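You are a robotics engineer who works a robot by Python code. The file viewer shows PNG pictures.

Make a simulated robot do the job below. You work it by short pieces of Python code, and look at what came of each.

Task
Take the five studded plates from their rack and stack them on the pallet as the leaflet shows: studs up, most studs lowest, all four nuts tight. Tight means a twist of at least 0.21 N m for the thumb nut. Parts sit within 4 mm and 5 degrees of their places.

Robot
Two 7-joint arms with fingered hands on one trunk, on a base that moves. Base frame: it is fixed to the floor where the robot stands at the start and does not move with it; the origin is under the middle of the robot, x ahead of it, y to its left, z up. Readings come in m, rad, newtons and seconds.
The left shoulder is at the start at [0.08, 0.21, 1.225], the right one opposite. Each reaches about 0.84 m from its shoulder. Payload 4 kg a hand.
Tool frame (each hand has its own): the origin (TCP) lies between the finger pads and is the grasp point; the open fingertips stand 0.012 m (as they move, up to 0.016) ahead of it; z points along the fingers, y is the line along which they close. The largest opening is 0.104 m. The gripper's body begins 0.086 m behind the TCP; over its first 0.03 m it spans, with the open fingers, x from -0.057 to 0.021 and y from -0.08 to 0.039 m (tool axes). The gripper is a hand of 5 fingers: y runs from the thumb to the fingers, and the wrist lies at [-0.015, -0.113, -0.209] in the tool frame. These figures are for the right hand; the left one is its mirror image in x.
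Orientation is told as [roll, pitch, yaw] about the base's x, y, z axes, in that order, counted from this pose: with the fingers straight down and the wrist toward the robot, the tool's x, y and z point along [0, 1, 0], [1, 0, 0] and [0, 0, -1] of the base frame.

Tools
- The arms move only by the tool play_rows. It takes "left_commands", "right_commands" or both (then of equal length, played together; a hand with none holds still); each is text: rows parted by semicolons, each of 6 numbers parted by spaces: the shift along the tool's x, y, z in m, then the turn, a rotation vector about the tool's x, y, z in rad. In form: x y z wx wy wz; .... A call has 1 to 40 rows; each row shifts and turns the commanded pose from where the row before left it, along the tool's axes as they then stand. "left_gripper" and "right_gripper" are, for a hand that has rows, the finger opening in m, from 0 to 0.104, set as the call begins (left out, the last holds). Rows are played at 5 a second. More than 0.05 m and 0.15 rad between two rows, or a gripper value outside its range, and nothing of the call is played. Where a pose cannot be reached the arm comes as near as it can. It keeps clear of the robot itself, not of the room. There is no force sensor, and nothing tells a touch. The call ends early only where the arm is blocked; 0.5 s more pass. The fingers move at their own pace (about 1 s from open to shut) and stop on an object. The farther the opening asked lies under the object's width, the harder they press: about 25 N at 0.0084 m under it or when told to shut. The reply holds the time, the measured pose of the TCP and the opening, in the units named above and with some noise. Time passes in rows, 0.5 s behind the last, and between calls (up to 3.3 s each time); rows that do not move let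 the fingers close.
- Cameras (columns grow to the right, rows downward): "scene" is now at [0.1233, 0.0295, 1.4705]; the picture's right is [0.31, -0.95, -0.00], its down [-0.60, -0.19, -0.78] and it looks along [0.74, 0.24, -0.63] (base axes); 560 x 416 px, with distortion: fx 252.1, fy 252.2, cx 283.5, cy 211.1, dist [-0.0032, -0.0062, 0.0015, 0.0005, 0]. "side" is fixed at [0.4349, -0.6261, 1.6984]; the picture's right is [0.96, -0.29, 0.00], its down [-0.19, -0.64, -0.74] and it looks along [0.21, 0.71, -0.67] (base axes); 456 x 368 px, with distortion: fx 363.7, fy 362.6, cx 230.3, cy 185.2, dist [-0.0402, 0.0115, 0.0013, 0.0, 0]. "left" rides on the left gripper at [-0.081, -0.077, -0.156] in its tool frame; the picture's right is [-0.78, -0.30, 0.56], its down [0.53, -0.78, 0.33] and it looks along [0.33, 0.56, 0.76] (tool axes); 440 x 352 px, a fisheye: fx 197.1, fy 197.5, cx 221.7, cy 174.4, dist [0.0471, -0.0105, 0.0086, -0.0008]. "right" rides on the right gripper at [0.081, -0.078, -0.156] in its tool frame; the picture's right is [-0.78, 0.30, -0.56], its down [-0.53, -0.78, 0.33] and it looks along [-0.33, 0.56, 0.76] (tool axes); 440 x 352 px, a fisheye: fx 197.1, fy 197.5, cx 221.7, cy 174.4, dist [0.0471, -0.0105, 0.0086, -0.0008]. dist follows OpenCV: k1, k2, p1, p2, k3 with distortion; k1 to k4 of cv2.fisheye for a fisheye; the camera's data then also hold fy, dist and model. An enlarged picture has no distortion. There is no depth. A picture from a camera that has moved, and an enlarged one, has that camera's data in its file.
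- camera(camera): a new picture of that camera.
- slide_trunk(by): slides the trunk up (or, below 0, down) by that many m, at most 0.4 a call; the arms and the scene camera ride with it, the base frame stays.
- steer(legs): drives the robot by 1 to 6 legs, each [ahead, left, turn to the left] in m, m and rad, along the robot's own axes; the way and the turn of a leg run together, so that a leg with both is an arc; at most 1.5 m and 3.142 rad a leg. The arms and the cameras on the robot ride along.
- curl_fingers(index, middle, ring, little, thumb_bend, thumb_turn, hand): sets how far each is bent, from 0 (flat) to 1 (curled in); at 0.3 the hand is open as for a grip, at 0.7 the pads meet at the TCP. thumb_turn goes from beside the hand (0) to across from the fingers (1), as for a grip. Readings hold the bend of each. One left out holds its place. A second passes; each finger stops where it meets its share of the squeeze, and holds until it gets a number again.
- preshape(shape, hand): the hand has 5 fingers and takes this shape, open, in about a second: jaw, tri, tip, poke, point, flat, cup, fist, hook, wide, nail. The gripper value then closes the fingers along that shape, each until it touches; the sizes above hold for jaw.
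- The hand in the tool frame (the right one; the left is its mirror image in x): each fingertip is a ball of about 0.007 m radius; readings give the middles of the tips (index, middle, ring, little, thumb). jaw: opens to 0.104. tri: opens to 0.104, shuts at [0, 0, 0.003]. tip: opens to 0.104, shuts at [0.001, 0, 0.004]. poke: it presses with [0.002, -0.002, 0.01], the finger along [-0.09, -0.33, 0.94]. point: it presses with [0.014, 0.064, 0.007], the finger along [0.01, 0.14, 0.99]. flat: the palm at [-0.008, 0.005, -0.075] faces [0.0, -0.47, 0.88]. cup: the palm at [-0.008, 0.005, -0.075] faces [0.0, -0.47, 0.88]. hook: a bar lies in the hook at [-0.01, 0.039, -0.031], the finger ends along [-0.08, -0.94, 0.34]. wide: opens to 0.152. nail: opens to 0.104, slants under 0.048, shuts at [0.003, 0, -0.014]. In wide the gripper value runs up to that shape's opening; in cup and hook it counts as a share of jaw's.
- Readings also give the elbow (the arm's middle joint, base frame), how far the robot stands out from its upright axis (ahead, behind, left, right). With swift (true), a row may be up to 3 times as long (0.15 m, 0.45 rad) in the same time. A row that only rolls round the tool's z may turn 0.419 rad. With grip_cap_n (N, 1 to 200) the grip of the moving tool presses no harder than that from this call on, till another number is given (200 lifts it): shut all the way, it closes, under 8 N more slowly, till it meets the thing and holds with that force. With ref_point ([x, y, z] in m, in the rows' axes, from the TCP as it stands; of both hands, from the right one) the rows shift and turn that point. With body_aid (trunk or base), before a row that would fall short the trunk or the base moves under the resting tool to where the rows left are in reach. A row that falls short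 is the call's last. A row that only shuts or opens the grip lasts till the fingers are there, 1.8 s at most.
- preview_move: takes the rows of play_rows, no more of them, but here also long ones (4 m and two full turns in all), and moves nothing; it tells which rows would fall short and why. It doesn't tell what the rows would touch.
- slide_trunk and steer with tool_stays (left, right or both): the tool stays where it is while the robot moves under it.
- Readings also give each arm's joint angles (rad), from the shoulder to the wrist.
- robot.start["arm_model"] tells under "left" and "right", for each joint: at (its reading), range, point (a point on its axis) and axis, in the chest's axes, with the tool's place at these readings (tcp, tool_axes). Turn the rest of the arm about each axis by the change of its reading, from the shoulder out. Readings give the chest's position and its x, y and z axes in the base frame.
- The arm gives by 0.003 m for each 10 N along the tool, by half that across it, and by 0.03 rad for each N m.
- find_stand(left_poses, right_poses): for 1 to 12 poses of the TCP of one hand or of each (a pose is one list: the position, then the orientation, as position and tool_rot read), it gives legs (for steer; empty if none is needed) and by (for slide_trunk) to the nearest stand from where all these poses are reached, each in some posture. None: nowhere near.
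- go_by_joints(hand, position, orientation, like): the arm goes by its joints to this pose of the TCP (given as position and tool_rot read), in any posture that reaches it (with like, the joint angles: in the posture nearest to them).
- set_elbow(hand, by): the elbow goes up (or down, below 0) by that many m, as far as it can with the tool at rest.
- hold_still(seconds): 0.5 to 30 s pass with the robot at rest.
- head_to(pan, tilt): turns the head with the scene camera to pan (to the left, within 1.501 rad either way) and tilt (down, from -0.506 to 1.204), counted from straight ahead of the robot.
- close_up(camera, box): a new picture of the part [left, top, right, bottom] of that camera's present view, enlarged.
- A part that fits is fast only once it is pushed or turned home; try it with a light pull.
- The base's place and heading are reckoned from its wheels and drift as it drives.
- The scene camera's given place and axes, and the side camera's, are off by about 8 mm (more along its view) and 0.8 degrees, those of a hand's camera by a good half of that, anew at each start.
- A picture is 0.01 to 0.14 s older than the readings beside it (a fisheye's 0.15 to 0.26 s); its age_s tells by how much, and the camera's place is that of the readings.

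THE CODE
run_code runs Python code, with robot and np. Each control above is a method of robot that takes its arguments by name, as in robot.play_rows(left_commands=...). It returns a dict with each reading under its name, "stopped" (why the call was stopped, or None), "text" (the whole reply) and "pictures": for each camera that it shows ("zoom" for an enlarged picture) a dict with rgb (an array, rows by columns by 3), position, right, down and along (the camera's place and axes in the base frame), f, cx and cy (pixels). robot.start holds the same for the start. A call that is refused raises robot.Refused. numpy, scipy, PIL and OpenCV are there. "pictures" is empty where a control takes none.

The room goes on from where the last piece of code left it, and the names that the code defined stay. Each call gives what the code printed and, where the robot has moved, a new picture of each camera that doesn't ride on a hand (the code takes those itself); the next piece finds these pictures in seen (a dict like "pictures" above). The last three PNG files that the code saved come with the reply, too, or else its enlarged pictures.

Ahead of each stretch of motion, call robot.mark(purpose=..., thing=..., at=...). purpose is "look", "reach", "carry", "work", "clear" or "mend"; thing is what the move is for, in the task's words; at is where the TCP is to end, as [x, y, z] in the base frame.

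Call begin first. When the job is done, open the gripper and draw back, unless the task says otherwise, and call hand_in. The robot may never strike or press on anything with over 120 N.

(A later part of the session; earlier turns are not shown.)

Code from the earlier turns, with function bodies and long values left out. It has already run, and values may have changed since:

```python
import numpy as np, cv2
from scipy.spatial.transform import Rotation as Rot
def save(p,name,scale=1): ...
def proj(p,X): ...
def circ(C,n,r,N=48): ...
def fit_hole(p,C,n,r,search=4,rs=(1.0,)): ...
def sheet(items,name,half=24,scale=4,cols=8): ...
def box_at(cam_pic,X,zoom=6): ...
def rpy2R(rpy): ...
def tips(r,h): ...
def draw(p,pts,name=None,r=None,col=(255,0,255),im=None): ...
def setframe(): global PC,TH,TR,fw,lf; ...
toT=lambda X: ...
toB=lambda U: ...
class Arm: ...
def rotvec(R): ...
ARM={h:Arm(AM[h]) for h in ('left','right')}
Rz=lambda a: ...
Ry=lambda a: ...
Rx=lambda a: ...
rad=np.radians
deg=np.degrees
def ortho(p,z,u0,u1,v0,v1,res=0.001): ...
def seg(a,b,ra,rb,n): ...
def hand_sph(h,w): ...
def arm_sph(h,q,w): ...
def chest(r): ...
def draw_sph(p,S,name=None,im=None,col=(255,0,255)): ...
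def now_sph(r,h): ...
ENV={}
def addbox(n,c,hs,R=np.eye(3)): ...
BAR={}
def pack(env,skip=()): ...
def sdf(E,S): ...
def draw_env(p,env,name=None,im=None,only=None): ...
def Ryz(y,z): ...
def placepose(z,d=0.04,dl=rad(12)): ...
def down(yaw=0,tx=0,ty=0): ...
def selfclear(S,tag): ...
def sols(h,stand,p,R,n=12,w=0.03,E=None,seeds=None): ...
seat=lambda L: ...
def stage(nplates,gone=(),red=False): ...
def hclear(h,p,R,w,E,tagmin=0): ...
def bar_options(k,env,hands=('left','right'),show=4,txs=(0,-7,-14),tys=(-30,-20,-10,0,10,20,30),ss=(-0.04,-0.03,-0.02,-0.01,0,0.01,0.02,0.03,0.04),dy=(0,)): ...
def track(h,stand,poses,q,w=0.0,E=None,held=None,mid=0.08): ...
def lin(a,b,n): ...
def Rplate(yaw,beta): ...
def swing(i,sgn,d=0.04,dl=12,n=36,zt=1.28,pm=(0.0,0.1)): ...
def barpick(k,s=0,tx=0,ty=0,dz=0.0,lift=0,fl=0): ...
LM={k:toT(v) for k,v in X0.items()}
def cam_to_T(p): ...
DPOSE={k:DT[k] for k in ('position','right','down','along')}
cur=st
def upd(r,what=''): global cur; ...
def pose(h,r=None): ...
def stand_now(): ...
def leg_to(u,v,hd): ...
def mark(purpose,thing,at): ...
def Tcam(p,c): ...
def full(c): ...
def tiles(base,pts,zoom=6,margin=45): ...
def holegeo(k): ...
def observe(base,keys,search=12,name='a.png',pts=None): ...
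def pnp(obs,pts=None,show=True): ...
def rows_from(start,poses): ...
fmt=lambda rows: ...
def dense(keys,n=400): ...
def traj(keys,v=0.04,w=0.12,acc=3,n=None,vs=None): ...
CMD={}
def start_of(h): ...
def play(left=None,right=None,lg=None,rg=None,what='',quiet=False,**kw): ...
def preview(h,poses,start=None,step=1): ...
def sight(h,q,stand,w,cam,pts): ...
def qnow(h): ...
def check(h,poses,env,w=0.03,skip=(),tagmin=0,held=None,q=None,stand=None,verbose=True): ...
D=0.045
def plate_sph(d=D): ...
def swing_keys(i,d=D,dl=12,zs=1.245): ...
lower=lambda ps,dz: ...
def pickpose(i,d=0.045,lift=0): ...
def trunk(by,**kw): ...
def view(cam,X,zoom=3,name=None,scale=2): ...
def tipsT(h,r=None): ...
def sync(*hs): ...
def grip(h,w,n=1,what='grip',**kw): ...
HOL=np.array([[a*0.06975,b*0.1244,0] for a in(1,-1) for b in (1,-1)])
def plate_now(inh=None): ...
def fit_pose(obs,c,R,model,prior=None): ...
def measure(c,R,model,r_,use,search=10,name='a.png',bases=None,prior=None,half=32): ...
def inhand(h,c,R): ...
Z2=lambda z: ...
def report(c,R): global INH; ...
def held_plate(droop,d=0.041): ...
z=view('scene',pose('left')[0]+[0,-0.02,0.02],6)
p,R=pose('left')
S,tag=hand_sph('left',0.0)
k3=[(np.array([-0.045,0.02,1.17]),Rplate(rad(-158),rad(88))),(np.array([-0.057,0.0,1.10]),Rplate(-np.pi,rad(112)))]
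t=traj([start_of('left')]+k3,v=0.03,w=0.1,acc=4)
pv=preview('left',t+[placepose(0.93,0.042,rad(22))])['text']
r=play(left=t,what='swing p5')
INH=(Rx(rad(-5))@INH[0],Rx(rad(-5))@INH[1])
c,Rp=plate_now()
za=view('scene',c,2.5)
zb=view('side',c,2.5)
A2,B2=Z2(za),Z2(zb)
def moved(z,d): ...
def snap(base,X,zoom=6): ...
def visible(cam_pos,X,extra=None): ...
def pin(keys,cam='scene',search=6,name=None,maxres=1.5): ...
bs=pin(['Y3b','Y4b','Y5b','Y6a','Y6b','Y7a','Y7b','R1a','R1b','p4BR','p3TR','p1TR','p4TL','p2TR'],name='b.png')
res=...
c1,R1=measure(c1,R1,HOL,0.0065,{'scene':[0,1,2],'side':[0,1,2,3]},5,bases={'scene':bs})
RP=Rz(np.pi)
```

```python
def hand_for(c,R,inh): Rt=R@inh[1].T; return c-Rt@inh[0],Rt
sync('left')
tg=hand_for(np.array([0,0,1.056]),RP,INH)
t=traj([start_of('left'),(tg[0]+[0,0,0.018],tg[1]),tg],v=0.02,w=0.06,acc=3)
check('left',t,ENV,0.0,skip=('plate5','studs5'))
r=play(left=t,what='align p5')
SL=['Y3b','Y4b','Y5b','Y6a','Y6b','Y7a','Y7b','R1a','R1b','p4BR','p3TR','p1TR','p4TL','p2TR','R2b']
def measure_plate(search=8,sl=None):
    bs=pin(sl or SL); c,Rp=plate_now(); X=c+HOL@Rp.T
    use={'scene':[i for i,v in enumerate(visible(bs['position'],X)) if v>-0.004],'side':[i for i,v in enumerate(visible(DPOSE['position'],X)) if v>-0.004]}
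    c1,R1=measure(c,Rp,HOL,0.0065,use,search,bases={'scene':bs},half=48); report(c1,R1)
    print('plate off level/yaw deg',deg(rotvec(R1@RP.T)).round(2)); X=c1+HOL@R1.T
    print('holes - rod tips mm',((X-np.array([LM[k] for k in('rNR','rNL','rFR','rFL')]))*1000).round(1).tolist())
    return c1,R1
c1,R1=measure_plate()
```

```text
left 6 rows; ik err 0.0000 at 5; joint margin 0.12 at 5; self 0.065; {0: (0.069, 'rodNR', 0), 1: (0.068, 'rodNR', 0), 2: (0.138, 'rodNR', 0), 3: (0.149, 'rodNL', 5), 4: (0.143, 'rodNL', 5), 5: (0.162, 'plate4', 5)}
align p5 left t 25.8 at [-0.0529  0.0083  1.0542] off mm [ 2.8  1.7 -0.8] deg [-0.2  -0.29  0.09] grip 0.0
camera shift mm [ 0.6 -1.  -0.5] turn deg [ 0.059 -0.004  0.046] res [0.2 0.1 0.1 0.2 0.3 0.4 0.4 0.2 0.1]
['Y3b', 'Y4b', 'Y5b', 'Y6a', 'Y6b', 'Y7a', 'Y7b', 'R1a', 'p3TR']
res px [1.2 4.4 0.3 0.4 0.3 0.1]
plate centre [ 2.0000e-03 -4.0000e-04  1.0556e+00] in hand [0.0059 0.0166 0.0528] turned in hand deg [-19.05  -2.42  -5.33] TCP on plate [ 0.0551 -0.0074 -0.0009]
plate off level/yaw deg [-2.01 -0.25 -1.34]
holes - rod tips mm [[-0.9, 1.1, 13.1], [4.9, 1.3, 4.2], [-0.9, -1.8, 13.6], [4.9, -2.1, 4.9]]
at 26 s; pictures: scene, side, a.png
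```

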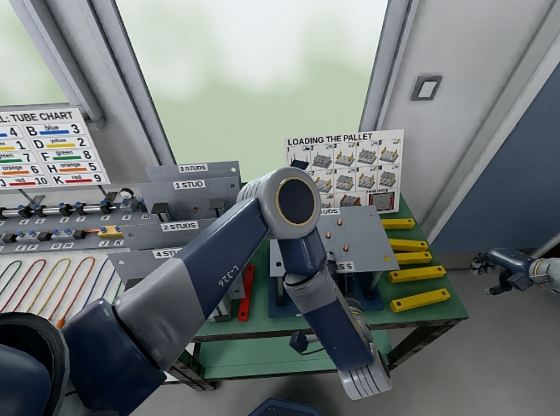

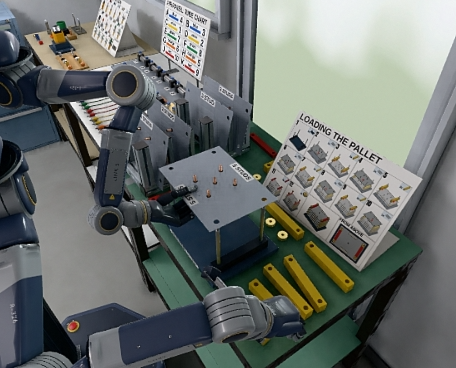

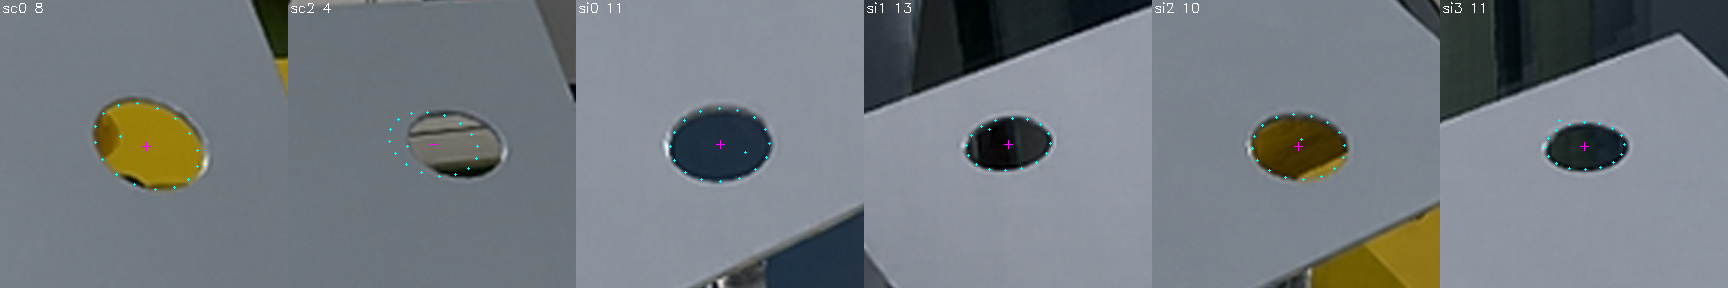

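```python
def measure(c,R,model,r_,use,search=10,name='a.png',bases=None,prior=None,half=32):
    T=[]
    for cam,idx in use.items():
        if not len(idx): continue
        base=(bases or {}).get(cam) or full(cam); X=[c+R@model[i] for i in idx]
        T+=[(cam,i,z) for i,z in zip(idx,tiles(base,X,margin=search+35))]
    c2,R2=c,R
    for sr in (search,search/2,2):
        obs=[]; items=[]
        for cam,i,z in T:
            x=c2+R2@model[i]; uv,sc,_=fit_hole(z,x,R2[:,2],r_,sr); obs.append((i,z,uv))
            items.append((z,uv,'%s%d %.0f'%(cam[:2],i,sc),[proj(z,circ(x,R2[:,2],r_,16))-proj(z,x)+uv,[proj(z,x)]]))
        c2,R2,res=fit_pose(obs,c,R,model,prior)
    if name: sheet(items,name,half=half,scale=3,cols=8)
    print('res px',res); measure.obs=obs
    return c2,R2
def settle(s=0.5):
    r=upd(robot.hold_still(seconds=s),'still'); print('t',r['time_s'],{h:((pose(h)[0]-CMD[h][0])*1000).round(1).tolist() for h in CMD}); return r
print(cur['chest position'],cur['left_joint angles'],cur['left_position'])
r=settle(); print(r['chest position'],r['left_joint angles'],r['left_position'],r['left_fingertips'])
c1,R1=measure_plate(10)
```

```text
[0.0984, 0.0759, 1.3118] [-0.559, 1.529, -2.403, 1.55, 0.757, -1.799, -0.579] [0.5425, 0.0665, 1.0542]
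t 26.3 {'left': [2.8, 1.4, -0.7], 'right': [2.0, -2.2, -1.0]}
[0.0985, 0.0758, 1.3118] [-0.559, 1.531, -2.403, 1.55, 0.757, -1.798, -0.581] [0.5426, 0.0662, 1.0543] [[-0.0055, 0.0063, 0.0032], [0.0105, 0.0057, 0.0013], [0.0281, 0.0032, -0.0008], [0.0424, 0.0045, -0.012], [-0.0003, -0.0046, 0.0025]]
camera shift mm [ 0.7 -1.  -0.2] turn deg [0.065 0.011 0.052] res [0.2 0.2 0.1 0.1 0.3 0.3 0.2 0.1 0.1]
['Y3b', 'Y4b', 'Y5b', 'Y6a', 'Y6b', 'Y7a', 'Y7b', 'R1a', 'p3TR']
res px [0.1 0.3 0.3 0.1 0.2 0.1]
plate centre [ 0.0016 -0.0015  1.0562] in hand [0.0066 0.016  0.0526] turned in hand deg [-19.15  -2.28  -5.47] TCP on plate [ 0.0548 -0.0081 -0.0014]
plate off level/yaw deg [-2.12 -0.14 -1.49]
holes - rod tips mm [[-1.6, 0.2, 14.0], [4.9, 0.4, 4.7], [-1.6, -3.1, 14.3], [4.9, -3.4, 5.1]]
at 26 s; pictures: scene, side, a.png
```

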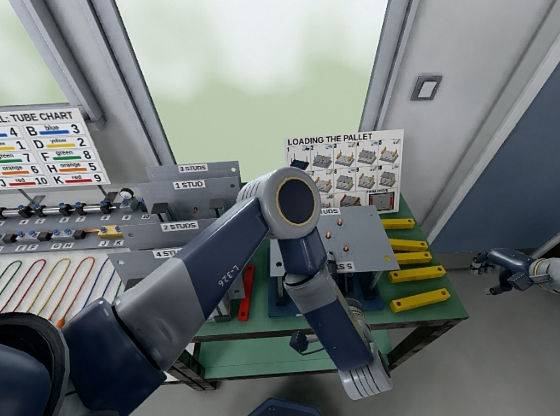

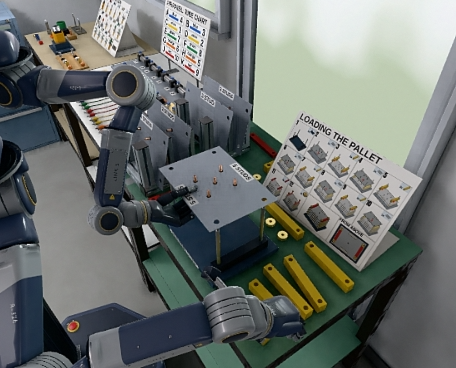

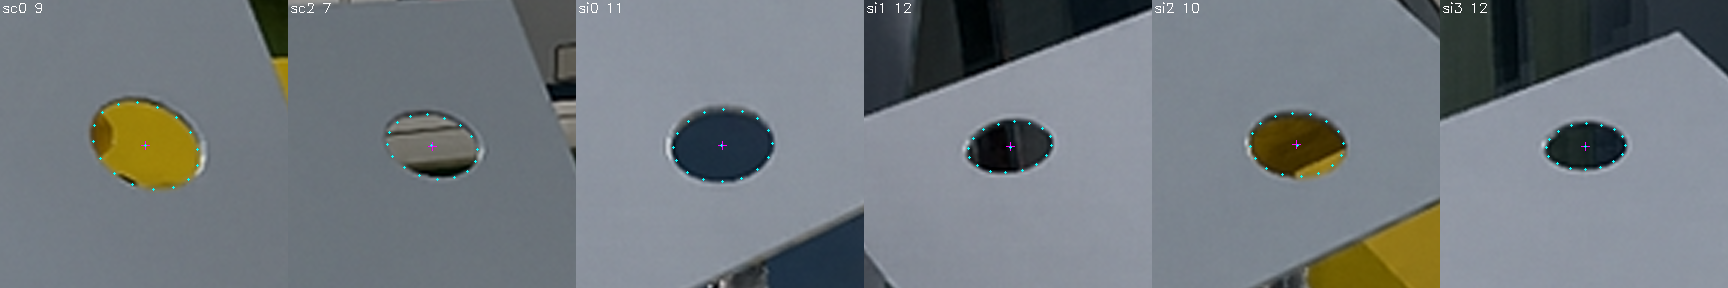

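```python
def carry_to(h,c,R,c2,R2,start=None):
    """command that takes a held thing from its measured pose (c,R) to (c2,R2)"""
    p,Rt=start or start_of(h); dR=R2@R.T
    return c2+dR@(p-c),dR@Rt
tg=carry_to('left',c1,R1,np.array([0,0,1.053]),RP)
r=play(left=traj([start_of('left'),tg],v=0.01,w=0.02,acc=2,n=4),what='align p5')
c1,R1=measure_plate(10)
```

```text
align p5 left t 27.3 at [-0.0564  0.0062  1.0526] off mm [ 1.2 -0.4  0.3] deg [-0.26 -0.32 -0.38] grip 0.0
camera shift mm [ 0.1 -0.8 -0.8] turn deg [ 0.059 -0.047  0.04 ] res [0.2 0.1 0.1 0.1 0.1 0.2 0.1 0.1 0.1 0.1]
['Y3b', 'Y4b', 'Y5b', 'Y6a', 'Y6b', 'Y7a', 'Y7b', 'R1a', 'p3TR', 'p1TR']
res px [2.1 2.7 0.8 0.1 1.2 0.2]
plate centre [-5.0000e-04 -1.0000e-03  1.0539e+00] in hand [0.0053 0.0166 0.0536] turned in hand deg [-18.94  -2.23  -5.73] TCP on plate [ 0.0559 -0.0066 -0.0011]
plate off level/yaw deg [-0.32 -0.23 -0.56]
holes - rod tips mm [[-1.8, -0.5, 7.8], [0.7, -0.1, 6.2], [-1.7, -1.6, 8.3], [0.7, -1.6, 6.8]]
at 27 s; pictures: scene, side, a.png
```

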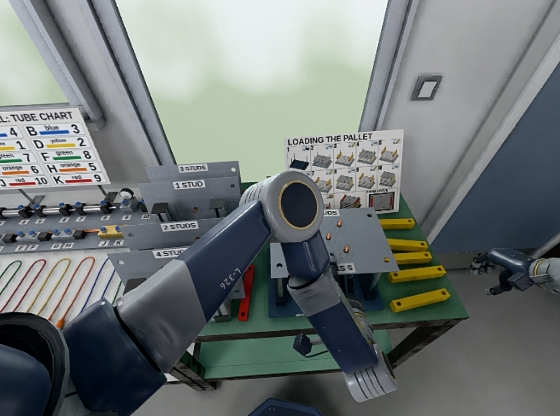

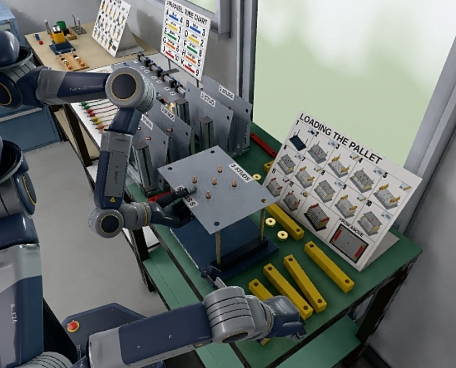

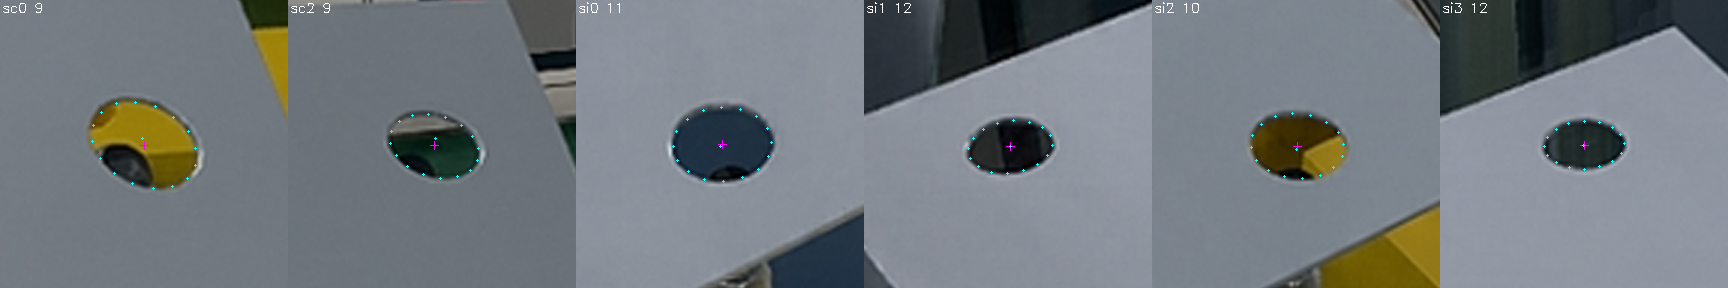

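```python
c1,R1=measure_plate(6)
r=robot.camera(camera='side'); print(r['text'], r['taken'])
```

```text
camera shift mm [ 0.1 -0.8 -0.9] turn deg [ 0.056 -0.047  0.037] res [0.2 0.1 0.1 0.1 0.1 0.3 0.1 0.2 0.1 0.1]
['Y3b', 'Y4b', 'Y5b', 'Y6a', 'Y6b', 'Y7a', 'Y7b', 'R1a', 'p3TR', 'p1TR']
res px [2.2 2.2 0.8 0.2 1.1 0.3]
plate centre [-5.000e-04 -9.000e-04  1.054e+00] in hand [0.0052 0.0166 0.0537] turned in hand deg [-18.95  -2.23  -5.75] TCP on plate [ 0.056  -0.0066 -0.0011]
plate off level/yaw deg [-0.34 -0.22 -0.56]
holes - rod tips mm [[-1.7, -0.5, 7.9], [0.7, -0.1, 6.2], [-1.7, -1.5, 8.3], [0.8, -1.6, 6.8]]
taken
at 27 s; pictures: a.png
```

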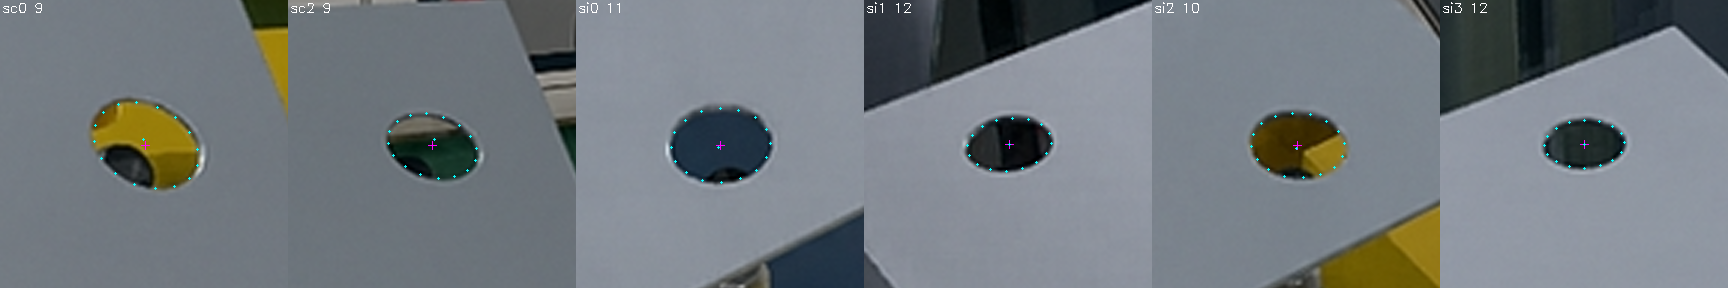

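```python
s0_=start_of('left')
a=carry_to('left',c1,R1,np.array([0,0,1.0515]),RP); b_=carry_to('left',c1,R1,np.array([0,0,1.034]),RP)
t=traj([s0_,a,b_],v=0.005,w=0.01,acc=1.5)
r=play(left=t+[t[-1]],what='enter p5'); print(len(t))
z=view('side',np.array([0,0,1.03]),3,'b.png')
c1,R1=measure_plate(5)
```

```text
enter p5 left t 29.1 at [-0.0545  0.0072  1.0331] off mm [2.7 0.3 0.5] deg [-0.43  0.03  0.15] grip 0.0003
7
camera shift mm [ 0.2 -0.3 -1.3] turn deg [ 0.018 -0.063  0.022] res [0.1 0.3 0.3 0.3 0.3 0.3 0.4 0.1 0.1 0.1]
['Y3b', 'Y4b', 'Y5b', 'Y6a', 'Y6b', 'Y7a', 'Y7b', 'p3TR', 'p1TR', 'p4TL']
res px [0.6 1.4 0.7 0.4 0.7 0.4]
plate centre [2.0000e-04 7.0000e-04 1.0333e+00] in hand [0.0058 0.0167 0.0522] turned in hand deg [-18.86  -2.37  -4.15] TCP on plate [ 0.0547 -0.0074 -0.0005]
plate off level/yaw deg [1.37 0.23 0.92]
holes - rod tips mm [[2.2, -0.7, -16.0], [-1.7, -0.4, -10.2], [2.2, 1.9, -16.6], [-1.7, 1.8, -10.7]]
at 29 s; pictures: scene, side, b.png, a.png
```

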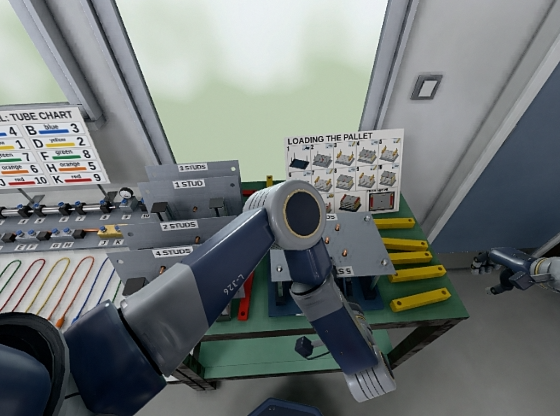

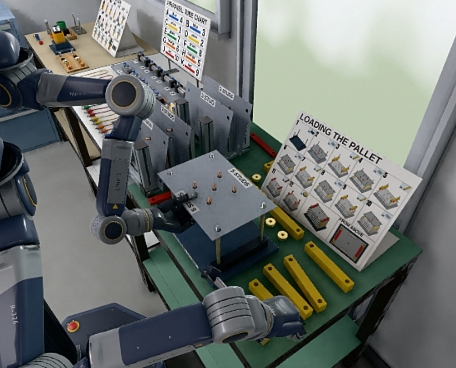

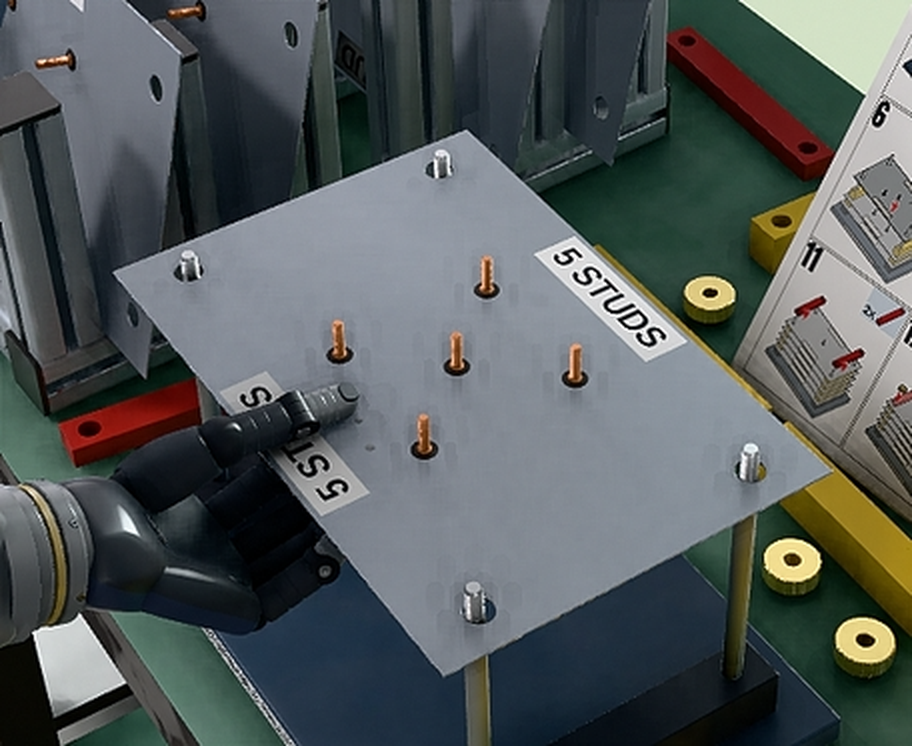

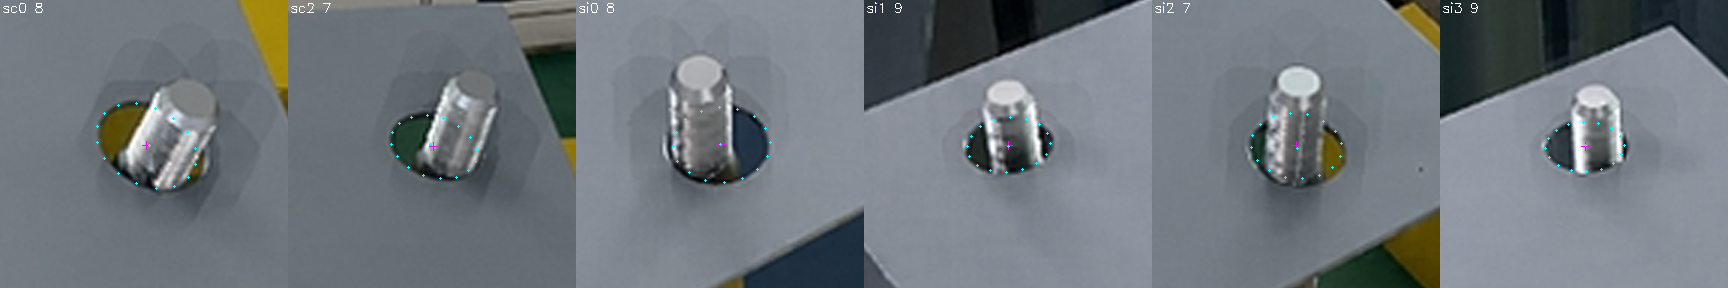

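```python
Rh=Rot.from_rotvec(rotvec(R1@RP.T)*0.3).as_matrix()@RP
a=carry_to('left',c1,R1,np.array([0,0,1.0325]),Rh); b_=carry_to('left',c1,R1,np.array([0,0,1.012]),Rh)
t=traj([start_of('left'),a,b_],v=0.006,w=0.008,acc=1.5)
r=play(left=t+[t[-1]],what='lower p5'); print(len(t))
z=view('side',np.array([0,0,1.01]),3,'b.png')
c1,R1=measure_plate(5)
```

```text
lower p5 left t 31.2 at [-0.0543  0.0067  1.0114] off mm [ 3.1 -0.2  0.4] deg [ 0.1  -0.22  0.31] grip 0.0003
8
camera shift mm [ 0.2 -0.7 -1.3] turn deg [ 0.035 -0.054  0.042] res [0.  0.1 0.2 0.1 0.2 0.2 0.3 0.3 0.1 0.1 0.2]
['Y3b', 'Y4b', 'Y5b', 'Y6a', 'Y6b', 'Y7a', 'Y7b', 'p3TR', 'p1TR', 'p4TL', 'R2b']
res px [0.3 0.2 0.2 0.2 0.5 0.2]
plate centre [2.0000e-04 3.0000e-04 1.0119e+00] in hand [0.0052 0.0168 0.0519] turned in hand deg [-19.15  -2.29  -4.11] TCP on plate [ 0.0544 -0.0067 -0.0007]
plate off level/yaw deg [1.   0.1  0.37]
holes - rod tips mm [[1.0, -0.4, -36.7], [-0.6, -0.0, -32.5], [1.0, 0.9, -37.0], [-0.6, 0.8, -32.8]]
at 31 s; pictures: scene, side, b.png, a.png
```

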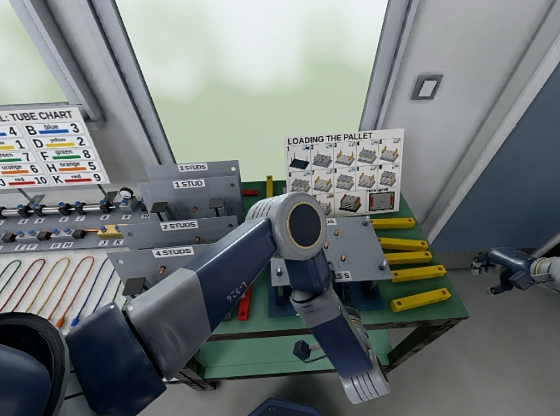

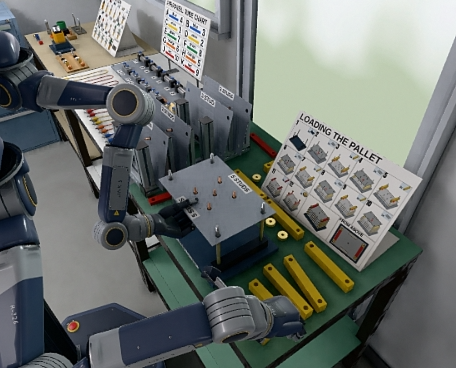

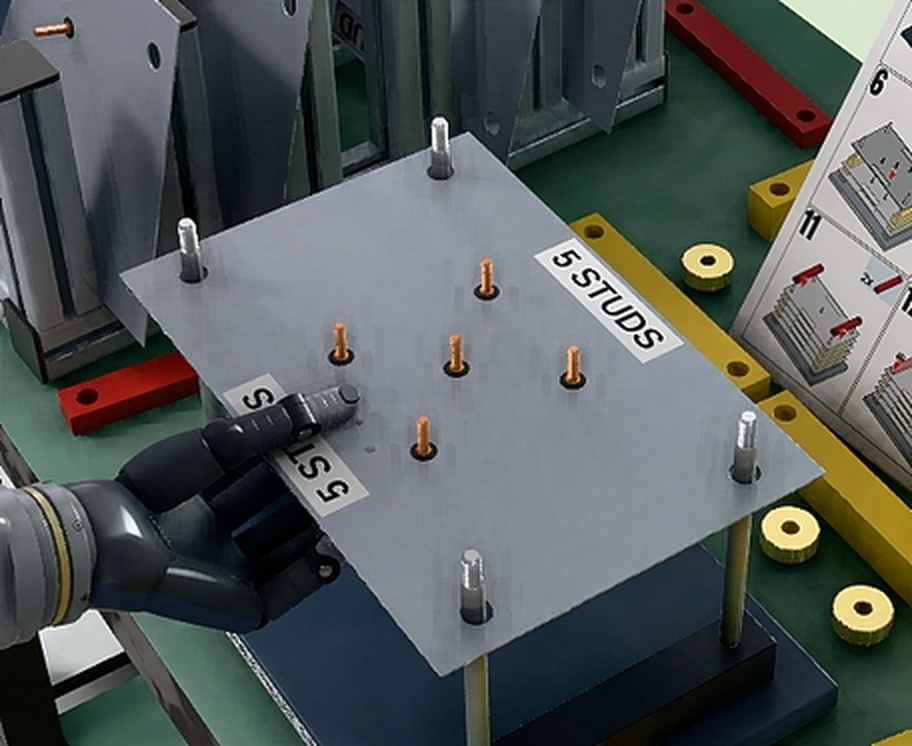

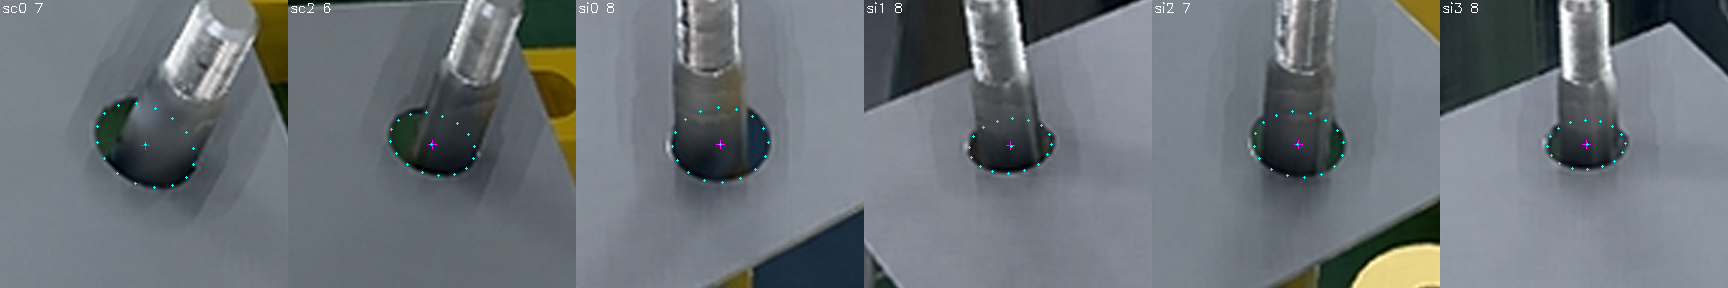

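```python
def lay_keys(L,c1,R1,level=0.5):
    pm,Rm=pose('left'); pc,Rc=start_of('left'); e=pm-pc
    dR=Rot.from_rotvec(-level*rotvec(R1@RP.T)).as_matrix(); xy=(np.array([0,0,0])+dR@(pm-c1))[:2]
    K=[]
    for hgt,ph in ((0.048,1),(0.031,5),(0.0245,9.5),(0.018,18),(0.0125,27)):
        if seat(L)+hgt<pm[2]-0.003: K.append((np.r_[xy,seat(L)+hgt]-e,Ry(rad(ph))@dR@Rc))
    return K,e
K,e_=lay_keys(0,c1,R1)
t=traj([start_of('left')]+K,v=0.018,w=0.07,acc=3,vs=[0.018,0.008,0.006,0.006,0.006])
tm=[(p+e_,R) for p,R in t]
check('left',tm,ENV,0.0,skip=('plate5','studs5'))
E_=pack(ENV,('plate5','studs5'))
print([round(hclear('left',p,R,0.0,E_)[0],4) for p,R in tm])
out=[(K[-1][0]+[-0.02,0,0],K[-1][1]),(K[-1][0]+[-0.07,0,0.003],K[-1][1])]
print([hclear('left',p+e_,R,0.024,E_)[:2] for p,R in [K[-1]]+out])
print(preview('left',t+out)['text'][:300])
```

```text
left 15 rows; ik err 0.0000 at 0; joint margin 0.19 at 2; self 0.069; {0: (0.012, 'pallet', 13), 1: (0.003, 'pallet', 8), 2: (0.078, 'table', 7), 3: (0.11, 'rodNL', 14), 4: (0.027, 'post0-1', 14), 5: (0.017, 'post0-1', 14)}
[np.float64(0.0733), np.float64(0.0645), np.float64(0.05), np.float64(0.0328), np.float64(0.0195), np.float64(0.0119), np.float64(0.0076), np.float64(0.0036), np.float64(0.0028), np.float64(0.0046), np.float64(0.0065), np.float64(0.0076), np.float64(0.0086), np.float64(0.0089), np.float64(0.0091)]
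[(np.float64(0.004384399608218088), 'pallet'), (np.float64(0.00540566461716489), 'pallet'), (np.float64(0.019097422972280988), 'pallet')]
every row is in reach
left fingertips at the last pose, as now bent (base frame): [[0.476, 0.051, 0.906], [0.478, 0.035, 0.906], [0.479, 0.018, 0.909], [0.472, 0.0, 0.91], [0.477, 0.044, 0.918]]
at 31 s; pictures: scene, side
```

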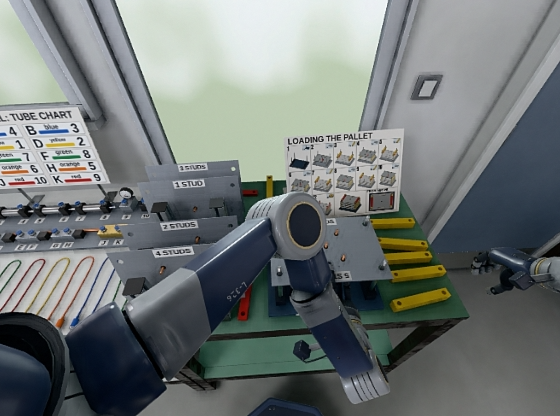

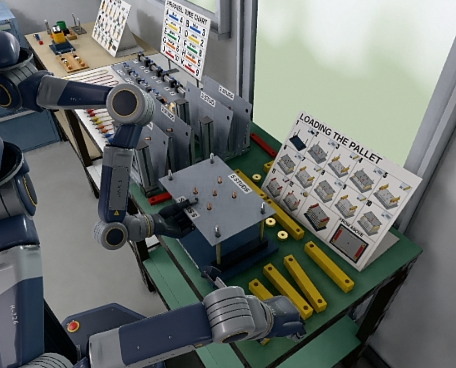

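```python
def elbowT(h,q,stand=None):
    s=stand or stand_now(); return Rz(s[2])@ARM[h].fk(q)[2][3]+[s[0],s[1],s[3]]
print('elbow now',toT(cur['left_elbow']).round(3))
for mid in (0,0.08):
    Q,_=track('left',stand_now(),tm,qnow('left'),mid=mid); print(mid,[elbowT('left',q).round(3).tolist() for q in Q[[4,8,14]]])
t=traj([start_of('left'),K[0]],v=0.018,acc=3)
r=play(left=t,what='lower p5'); print('elbow',toT(cur['left_elbow']).round(3),r['left_joint angles'])
t=traj([start_of('left')]+K[1:],v=0.008,w=0.07,acc=2)
for mid in (0,0.08):
    Q,_=track('left',stand_now(),t,qnow('left'),mid=mid); print(mid,elbowT('left',Q[-1]).round(3))
check('left',[(p+e_,R) for p,R in t],ENV,0.0,skip=('plate5','studs5'))
z=view('side',np.array([-0.05,0,0.95]),3,'a.png'); save(full('right'),'b.png',2)
```

```text
elbow now [-0.144  0.122  1.278]
0 [[-0.156, 0.115, 1.236], [-0.147, 0.125, 1.234], [-0.11, 0.159, 1.263]]
0.08 [[-0.133, 0.166, 1.186], [-0.131, 0.21, 1.146], [-0.127, 0.262, 1.123]]
lower p5 left t 33.2 at [-0.0546  0.0079  0.9437] off mm [ 2.9  1.1 -1.9] deg [-0.14 -0.22 -0.17] grip 0.0004
elbow [-0.144  0.143  1.208] [-0.564, 1.173, -2.344, 1.216, 0.529, -1.744, -0.637]
0 [-0.101  0.186  1.23 ]
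0.08 [-0.117  0.251  1.139]
left 10 rows; ik err 0.0000 at 0; joint margin 0.25 at 1; self 0.069; {0: (0.012, 'pallet', 8), 1: (0.003, 'pallet', 3), 2: (0.078, 'table', 2), 3: (0.11, 'rodNL', 9), 4: (0.042, 'post0-1', 9), 5: (0.032, 'post0-1', 9)}
at 33 s; pictures: scene, side, a.png, b.png
```

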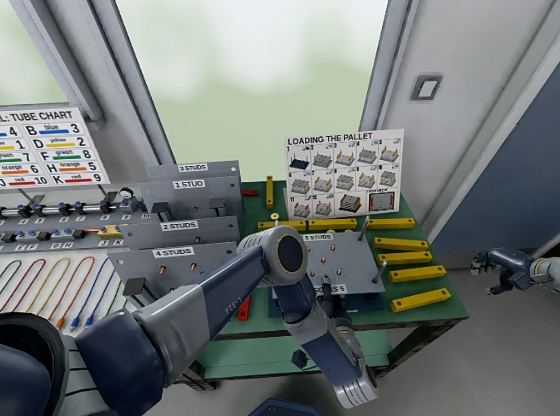

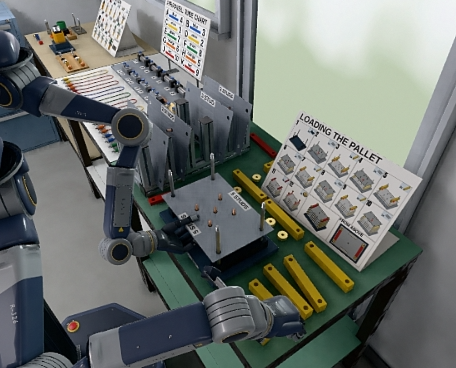

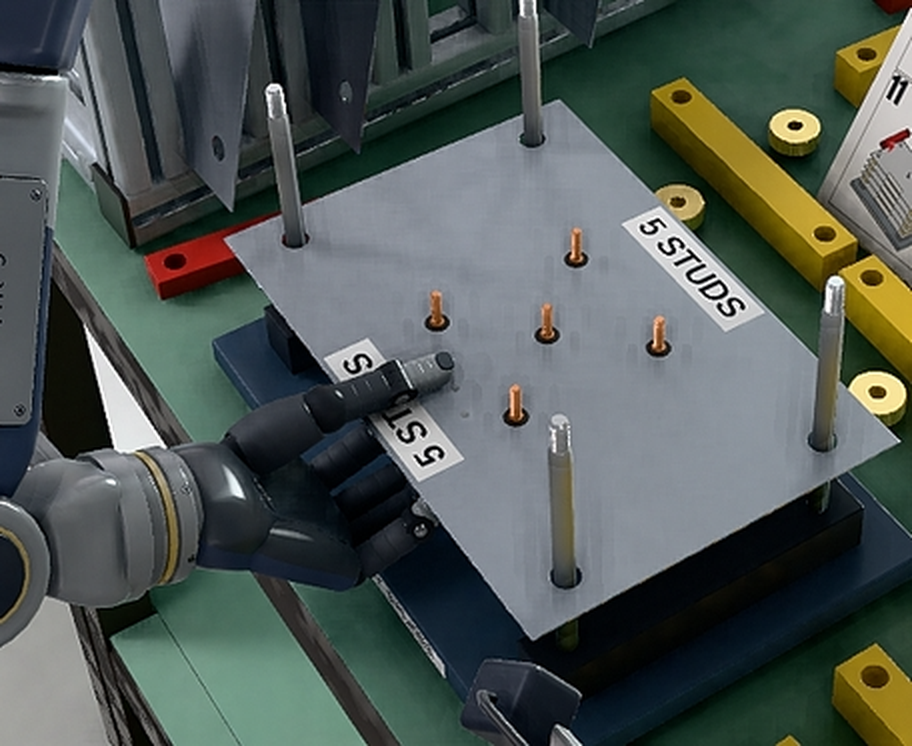

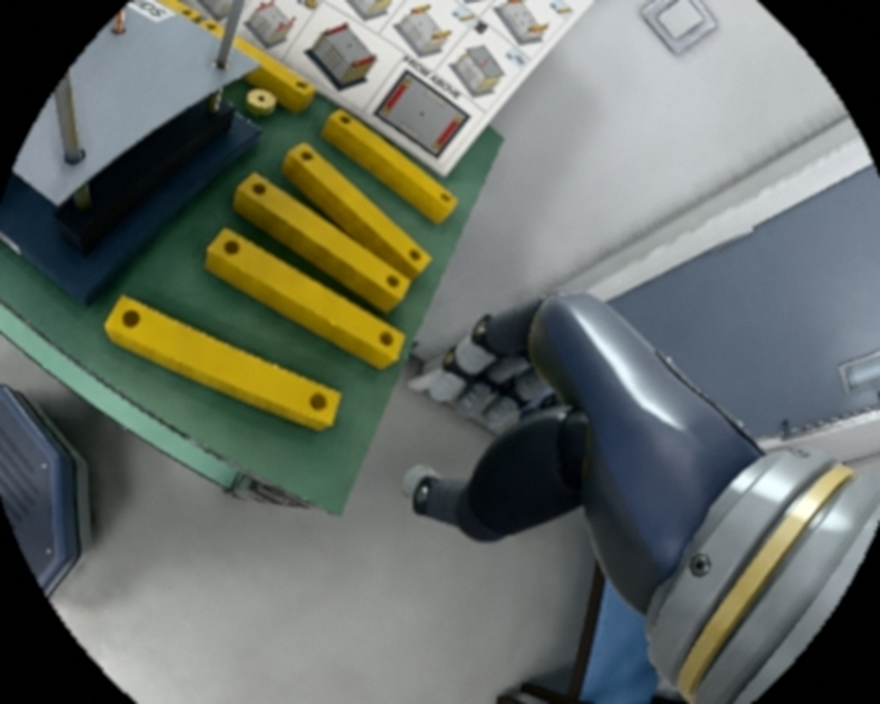

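```python
K2=[(p+[0,0,0.0018],R) for p,R in K[1:]]
t=traj([start_of('left')]+K2,v=0.016,w=0.07,acc=3,vs=[0.008,0.006,0.006,0.006])
r=play(left=t,what='lay p5'); print('elbow',toT(cur['left_elbow']).round(3),r['left_fingertips'])
z=view('side',np.array([-0.05,0,0.91]),3,'b.png')
c,Rp=np.array([0,0,0.909]),Ry(rad(4.5))@RP
c1,R1=measure(c,Rp,HOL,0.0065,{'side':[0,1,2,3],'scene':[0,2]},8,half=48); report(c1,R1); print((c1+HOL@R1.T).round(4))
```

```text
lay p5 left t 35.4 at [-0.0549  0.0066  0.913 ] off mm [ 2.6 -0.2  1.1] deg [-0.05 -0.75 -0.05] grip 0.0002
elbow [-0.1    0.187  1.236] [[-0.0056, 0.0057, 0.0042], [0.0116, 0.0061, 0.0031], [0.0269, 0.0032, -0.0007], [0.0419, 0.0034, -0.0114], [-0.0003, -0.0046, 0.0025]]
res px [0.4 0.6 0.3 0.3 1.  0.3]
plate centre [-1.000e-03 -4.000e-04  9.088e-01] in hand [ 0.0038 -0.0031  0.0544] turned in hand deg [ 1.82 -3.89 -3.81] TCP on plate [ 0.054  -0.0076 -0.001 ]
[[-0.0691 -0.1255  0.9152]
 [-0.0716  0.1232  0.9158]
 [ 0.0697 -0.1241  0.9018]
 [ 0.0672  0.1247  0.9025]]
at 35 s; pictures: scene, side, b.png, a.png
```

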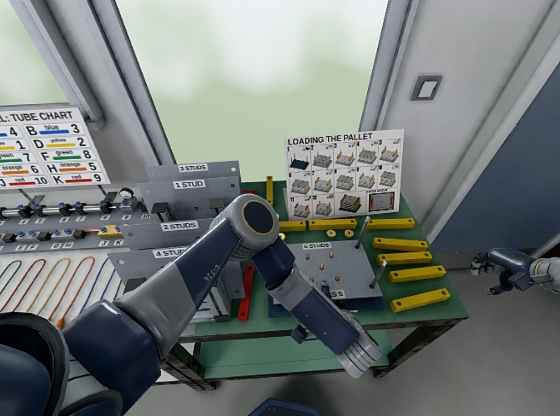

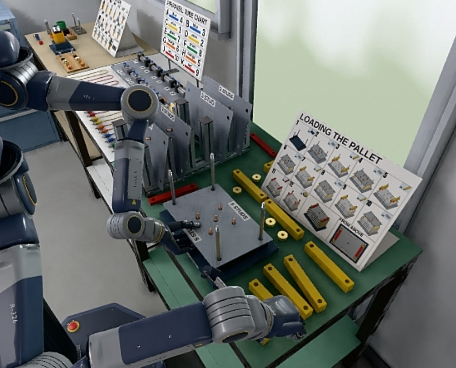

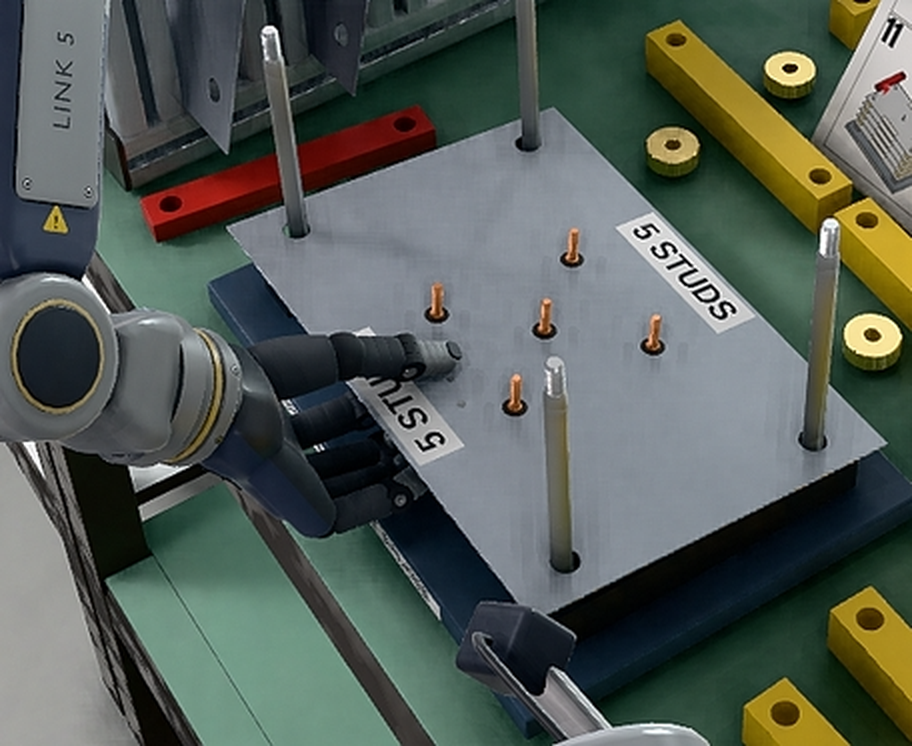

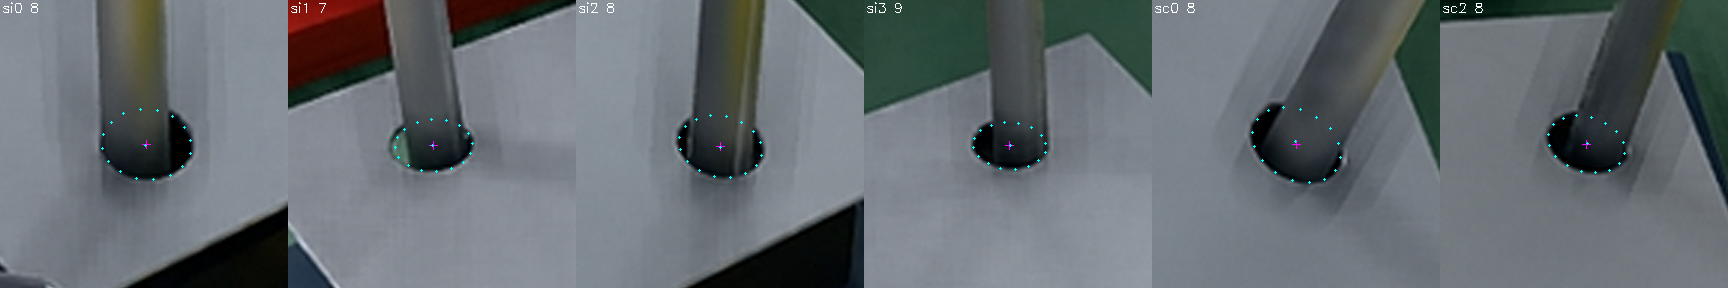

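```python
p,R=start_of('left')
mark('clear','plate with 5 studs',p+[-0.085,0,0])
t=[(p+[0,0,-0.001],R),(p+[0,0,-0.002],R),(p+[-0.002,0,-0.0025],R)]
t+=traj([t[-1],(p+[-0.04,0,-0.0025],R),(p+[-0.085,0,0.004],R)],v=0.02,acc=2.5)
check('left',[(p_+e_,R_) for p_,R_ in t],ENV,0.026,skip=('plate5','studs5'))
r=play(left=t,lg=0.026,what='release p5')
z=view('side',np.array([-0.03,0,0.91]),3,'b.png')
c1,R1=measure(np.array([0,0,0.90]),RP,HOL,0.0065,{'side':[0,1,2,3],'scene':[0,2]},8,half=48); print((c1+HOL@R1.T).round(4))
```

```text
left 10 rows; ik err 0.0000 at 0; joint margin 0.25 at 9; self 0.030; {0: (0.005, 'pallet', 4), 1: (0.003, 'pallet', 2), 2: (0.097, 'pallet', 1), 3: (0.11, 'rodNL', 1), 4: (0.072, 'post0-1', 7), 5: (0.062, 'post0-1', 7)}
release p5 left t 38.5 at [-0.1374  0.0039  0.9149] off mm [ 5.1 -2.9 -1. ] deg [-0.22 -0.15 -0.25] grip 0.0264
res px [0.4 0.3 0.2 0.3 0.9 0.2]
[[-0.0727 -0.124   0.8999]
 [-0.0726  0.1248  0.9002]
 [ 0.0668 -0.1241  0.9002]
 [ 0.0669  0.1247  0.9005]]
at 39 s; pictures: scene, side, b.png, a.png
```

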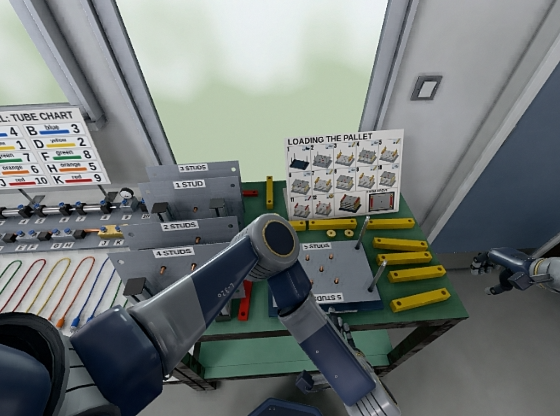

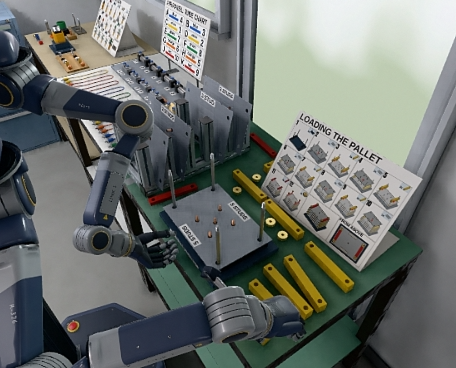

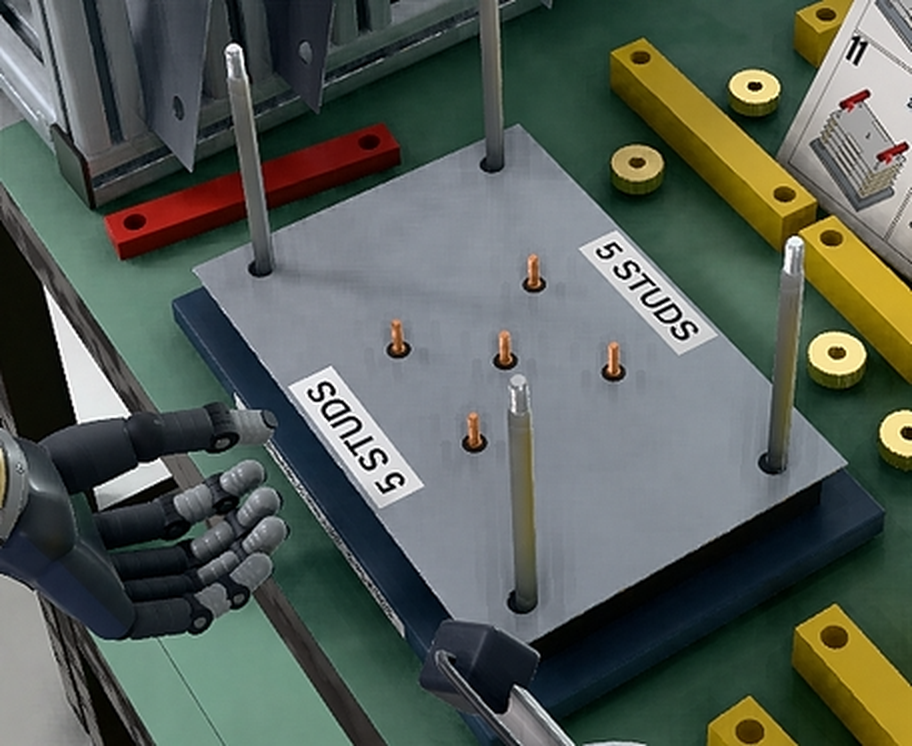

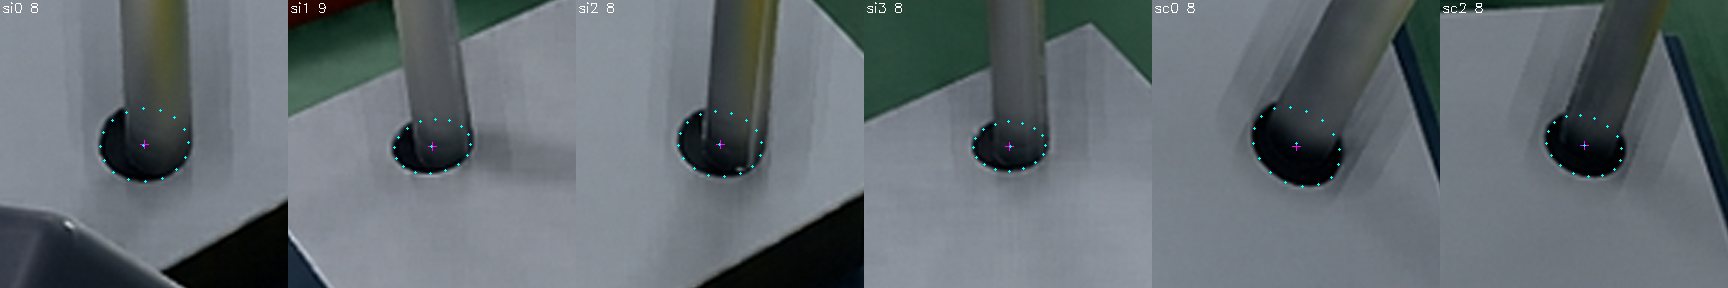

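```python
BIAS=np.array([0.003,0.0035,0.0])
def pose(h,r=None):
    r=r or cur; return toT(r[h+'_position'])-BIAS,TR.T@rpy2R(r[h+'_tool_rot'])
def stand_now():
    c,Rc=chest(cur); u=toT(c)-BIAS; return (u[0],u[1],np.arctan2(Rc[1,0],Rc[0,0])-TH,c[2])
def mark(purpose,thing,at): robot.mark(purpose=purpose,thing=thing,at=[float(x) for x in toB(np.array(at)+BIAS)])
track.__defaults__=(0.0,None,None,0.035)
sync()
GONE=[]; NPL=1
env=stage(NPL,GONE)
def back_keys(i,extra=0.0):
    p,R=start_of('left'); pre=pickpose(i,D,0.085)
    K=[(p+[0.003,0,0.06],R)] if p[2]<1.0 else []
    return K+[(np.array([-0.10,0.02,1.09]),Rplate(rad(-160),rad(72))),(np.array([-0.05,0.11,1.15]),Rplate(rad(-95),rad(32))),(np.array([(pre[0][0]-0.05)/2,0.26,1.17+extra/2]),Rplate(rad(-35),rad(14))),(pre[0]+[0,0,extra],pre[1])]
tl=traj([start_of('left')]+back_keys(4,0.065),v=0.045,w=0.14)
Ql,_=check('left',tl,env,0.04)
def barpick(k,s=0,tx=0,ty=0,z=0.868,fl=0):
    c,an=BAR[k]; yaw=(an+np.pi/2+fl*np.pi+np.pi)%(2*np.pi)-np.pi
    p=c+s*np.array([np.cos(an),np.sin(an),0]); p[2]=z
    return p,down(yaw,rad(tx),rad(ty))
g=barpick('Y3',-0.008)
tr_=traj([start_of('right'),(g[0]+[-0.08,-0.02,0.14],g[1]),(g[0]+[0,0,0.065+0.035],g[1])],v=0.03)
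tr_=[start_of('right')]*(len(tl)-len(tr_))+tr_
check('right',tr_,env,0.044)
print(len(tl),preview('left',tl)['text'][:200],preview('right',tr_)['text'][:200])
```

```text
left 31 rows; ik err 0.0000 at 6; joint margin 0.16 at 6; self 0.033; {0: (0.03, 'pallet', 0), 1: (0.046, 'table', 0), 2: (0.153, 'table', 0), 3: (0.195, 'rodNL', 1), 4: (0.119, 'rodNL', 0), 5: (0.117, 'rodNL', 0)}
right 31 rows; ik err 0.0000 at 30; joint margin 0.39 at 30; self 0.246; {0: (0.074, 'leaflet', 30), 1: (0.086, 'leaflet', 30), 2: (0.142, 'rodFR', 30), 3: (0.088, 'rodFR', 30), 4: (0.143, 'rodNR', 30), 5: (0.176, 'rodNR', 30)}
31 every row is in reach
left fingertips at the last pose, as now bent (base frame): [[0.491, 0.423, 1.181], [0.485, 0.44, 1.181], [0.482, 0.455, 1.184], [0.481, 0.471, 1.196], [0.451, 0.416, 1.191]] every row is in reach
right fingertips at the last pose, as now bent (base frame): [[0.876, -0.114, 0.964], [0.88, -0.13, 0.964], [0.885, -0.146, 0.969], [0.891, -0.161, 0.981], [0.828, -0.134, 0.965]
at 39 s; pictures: scene, side
```

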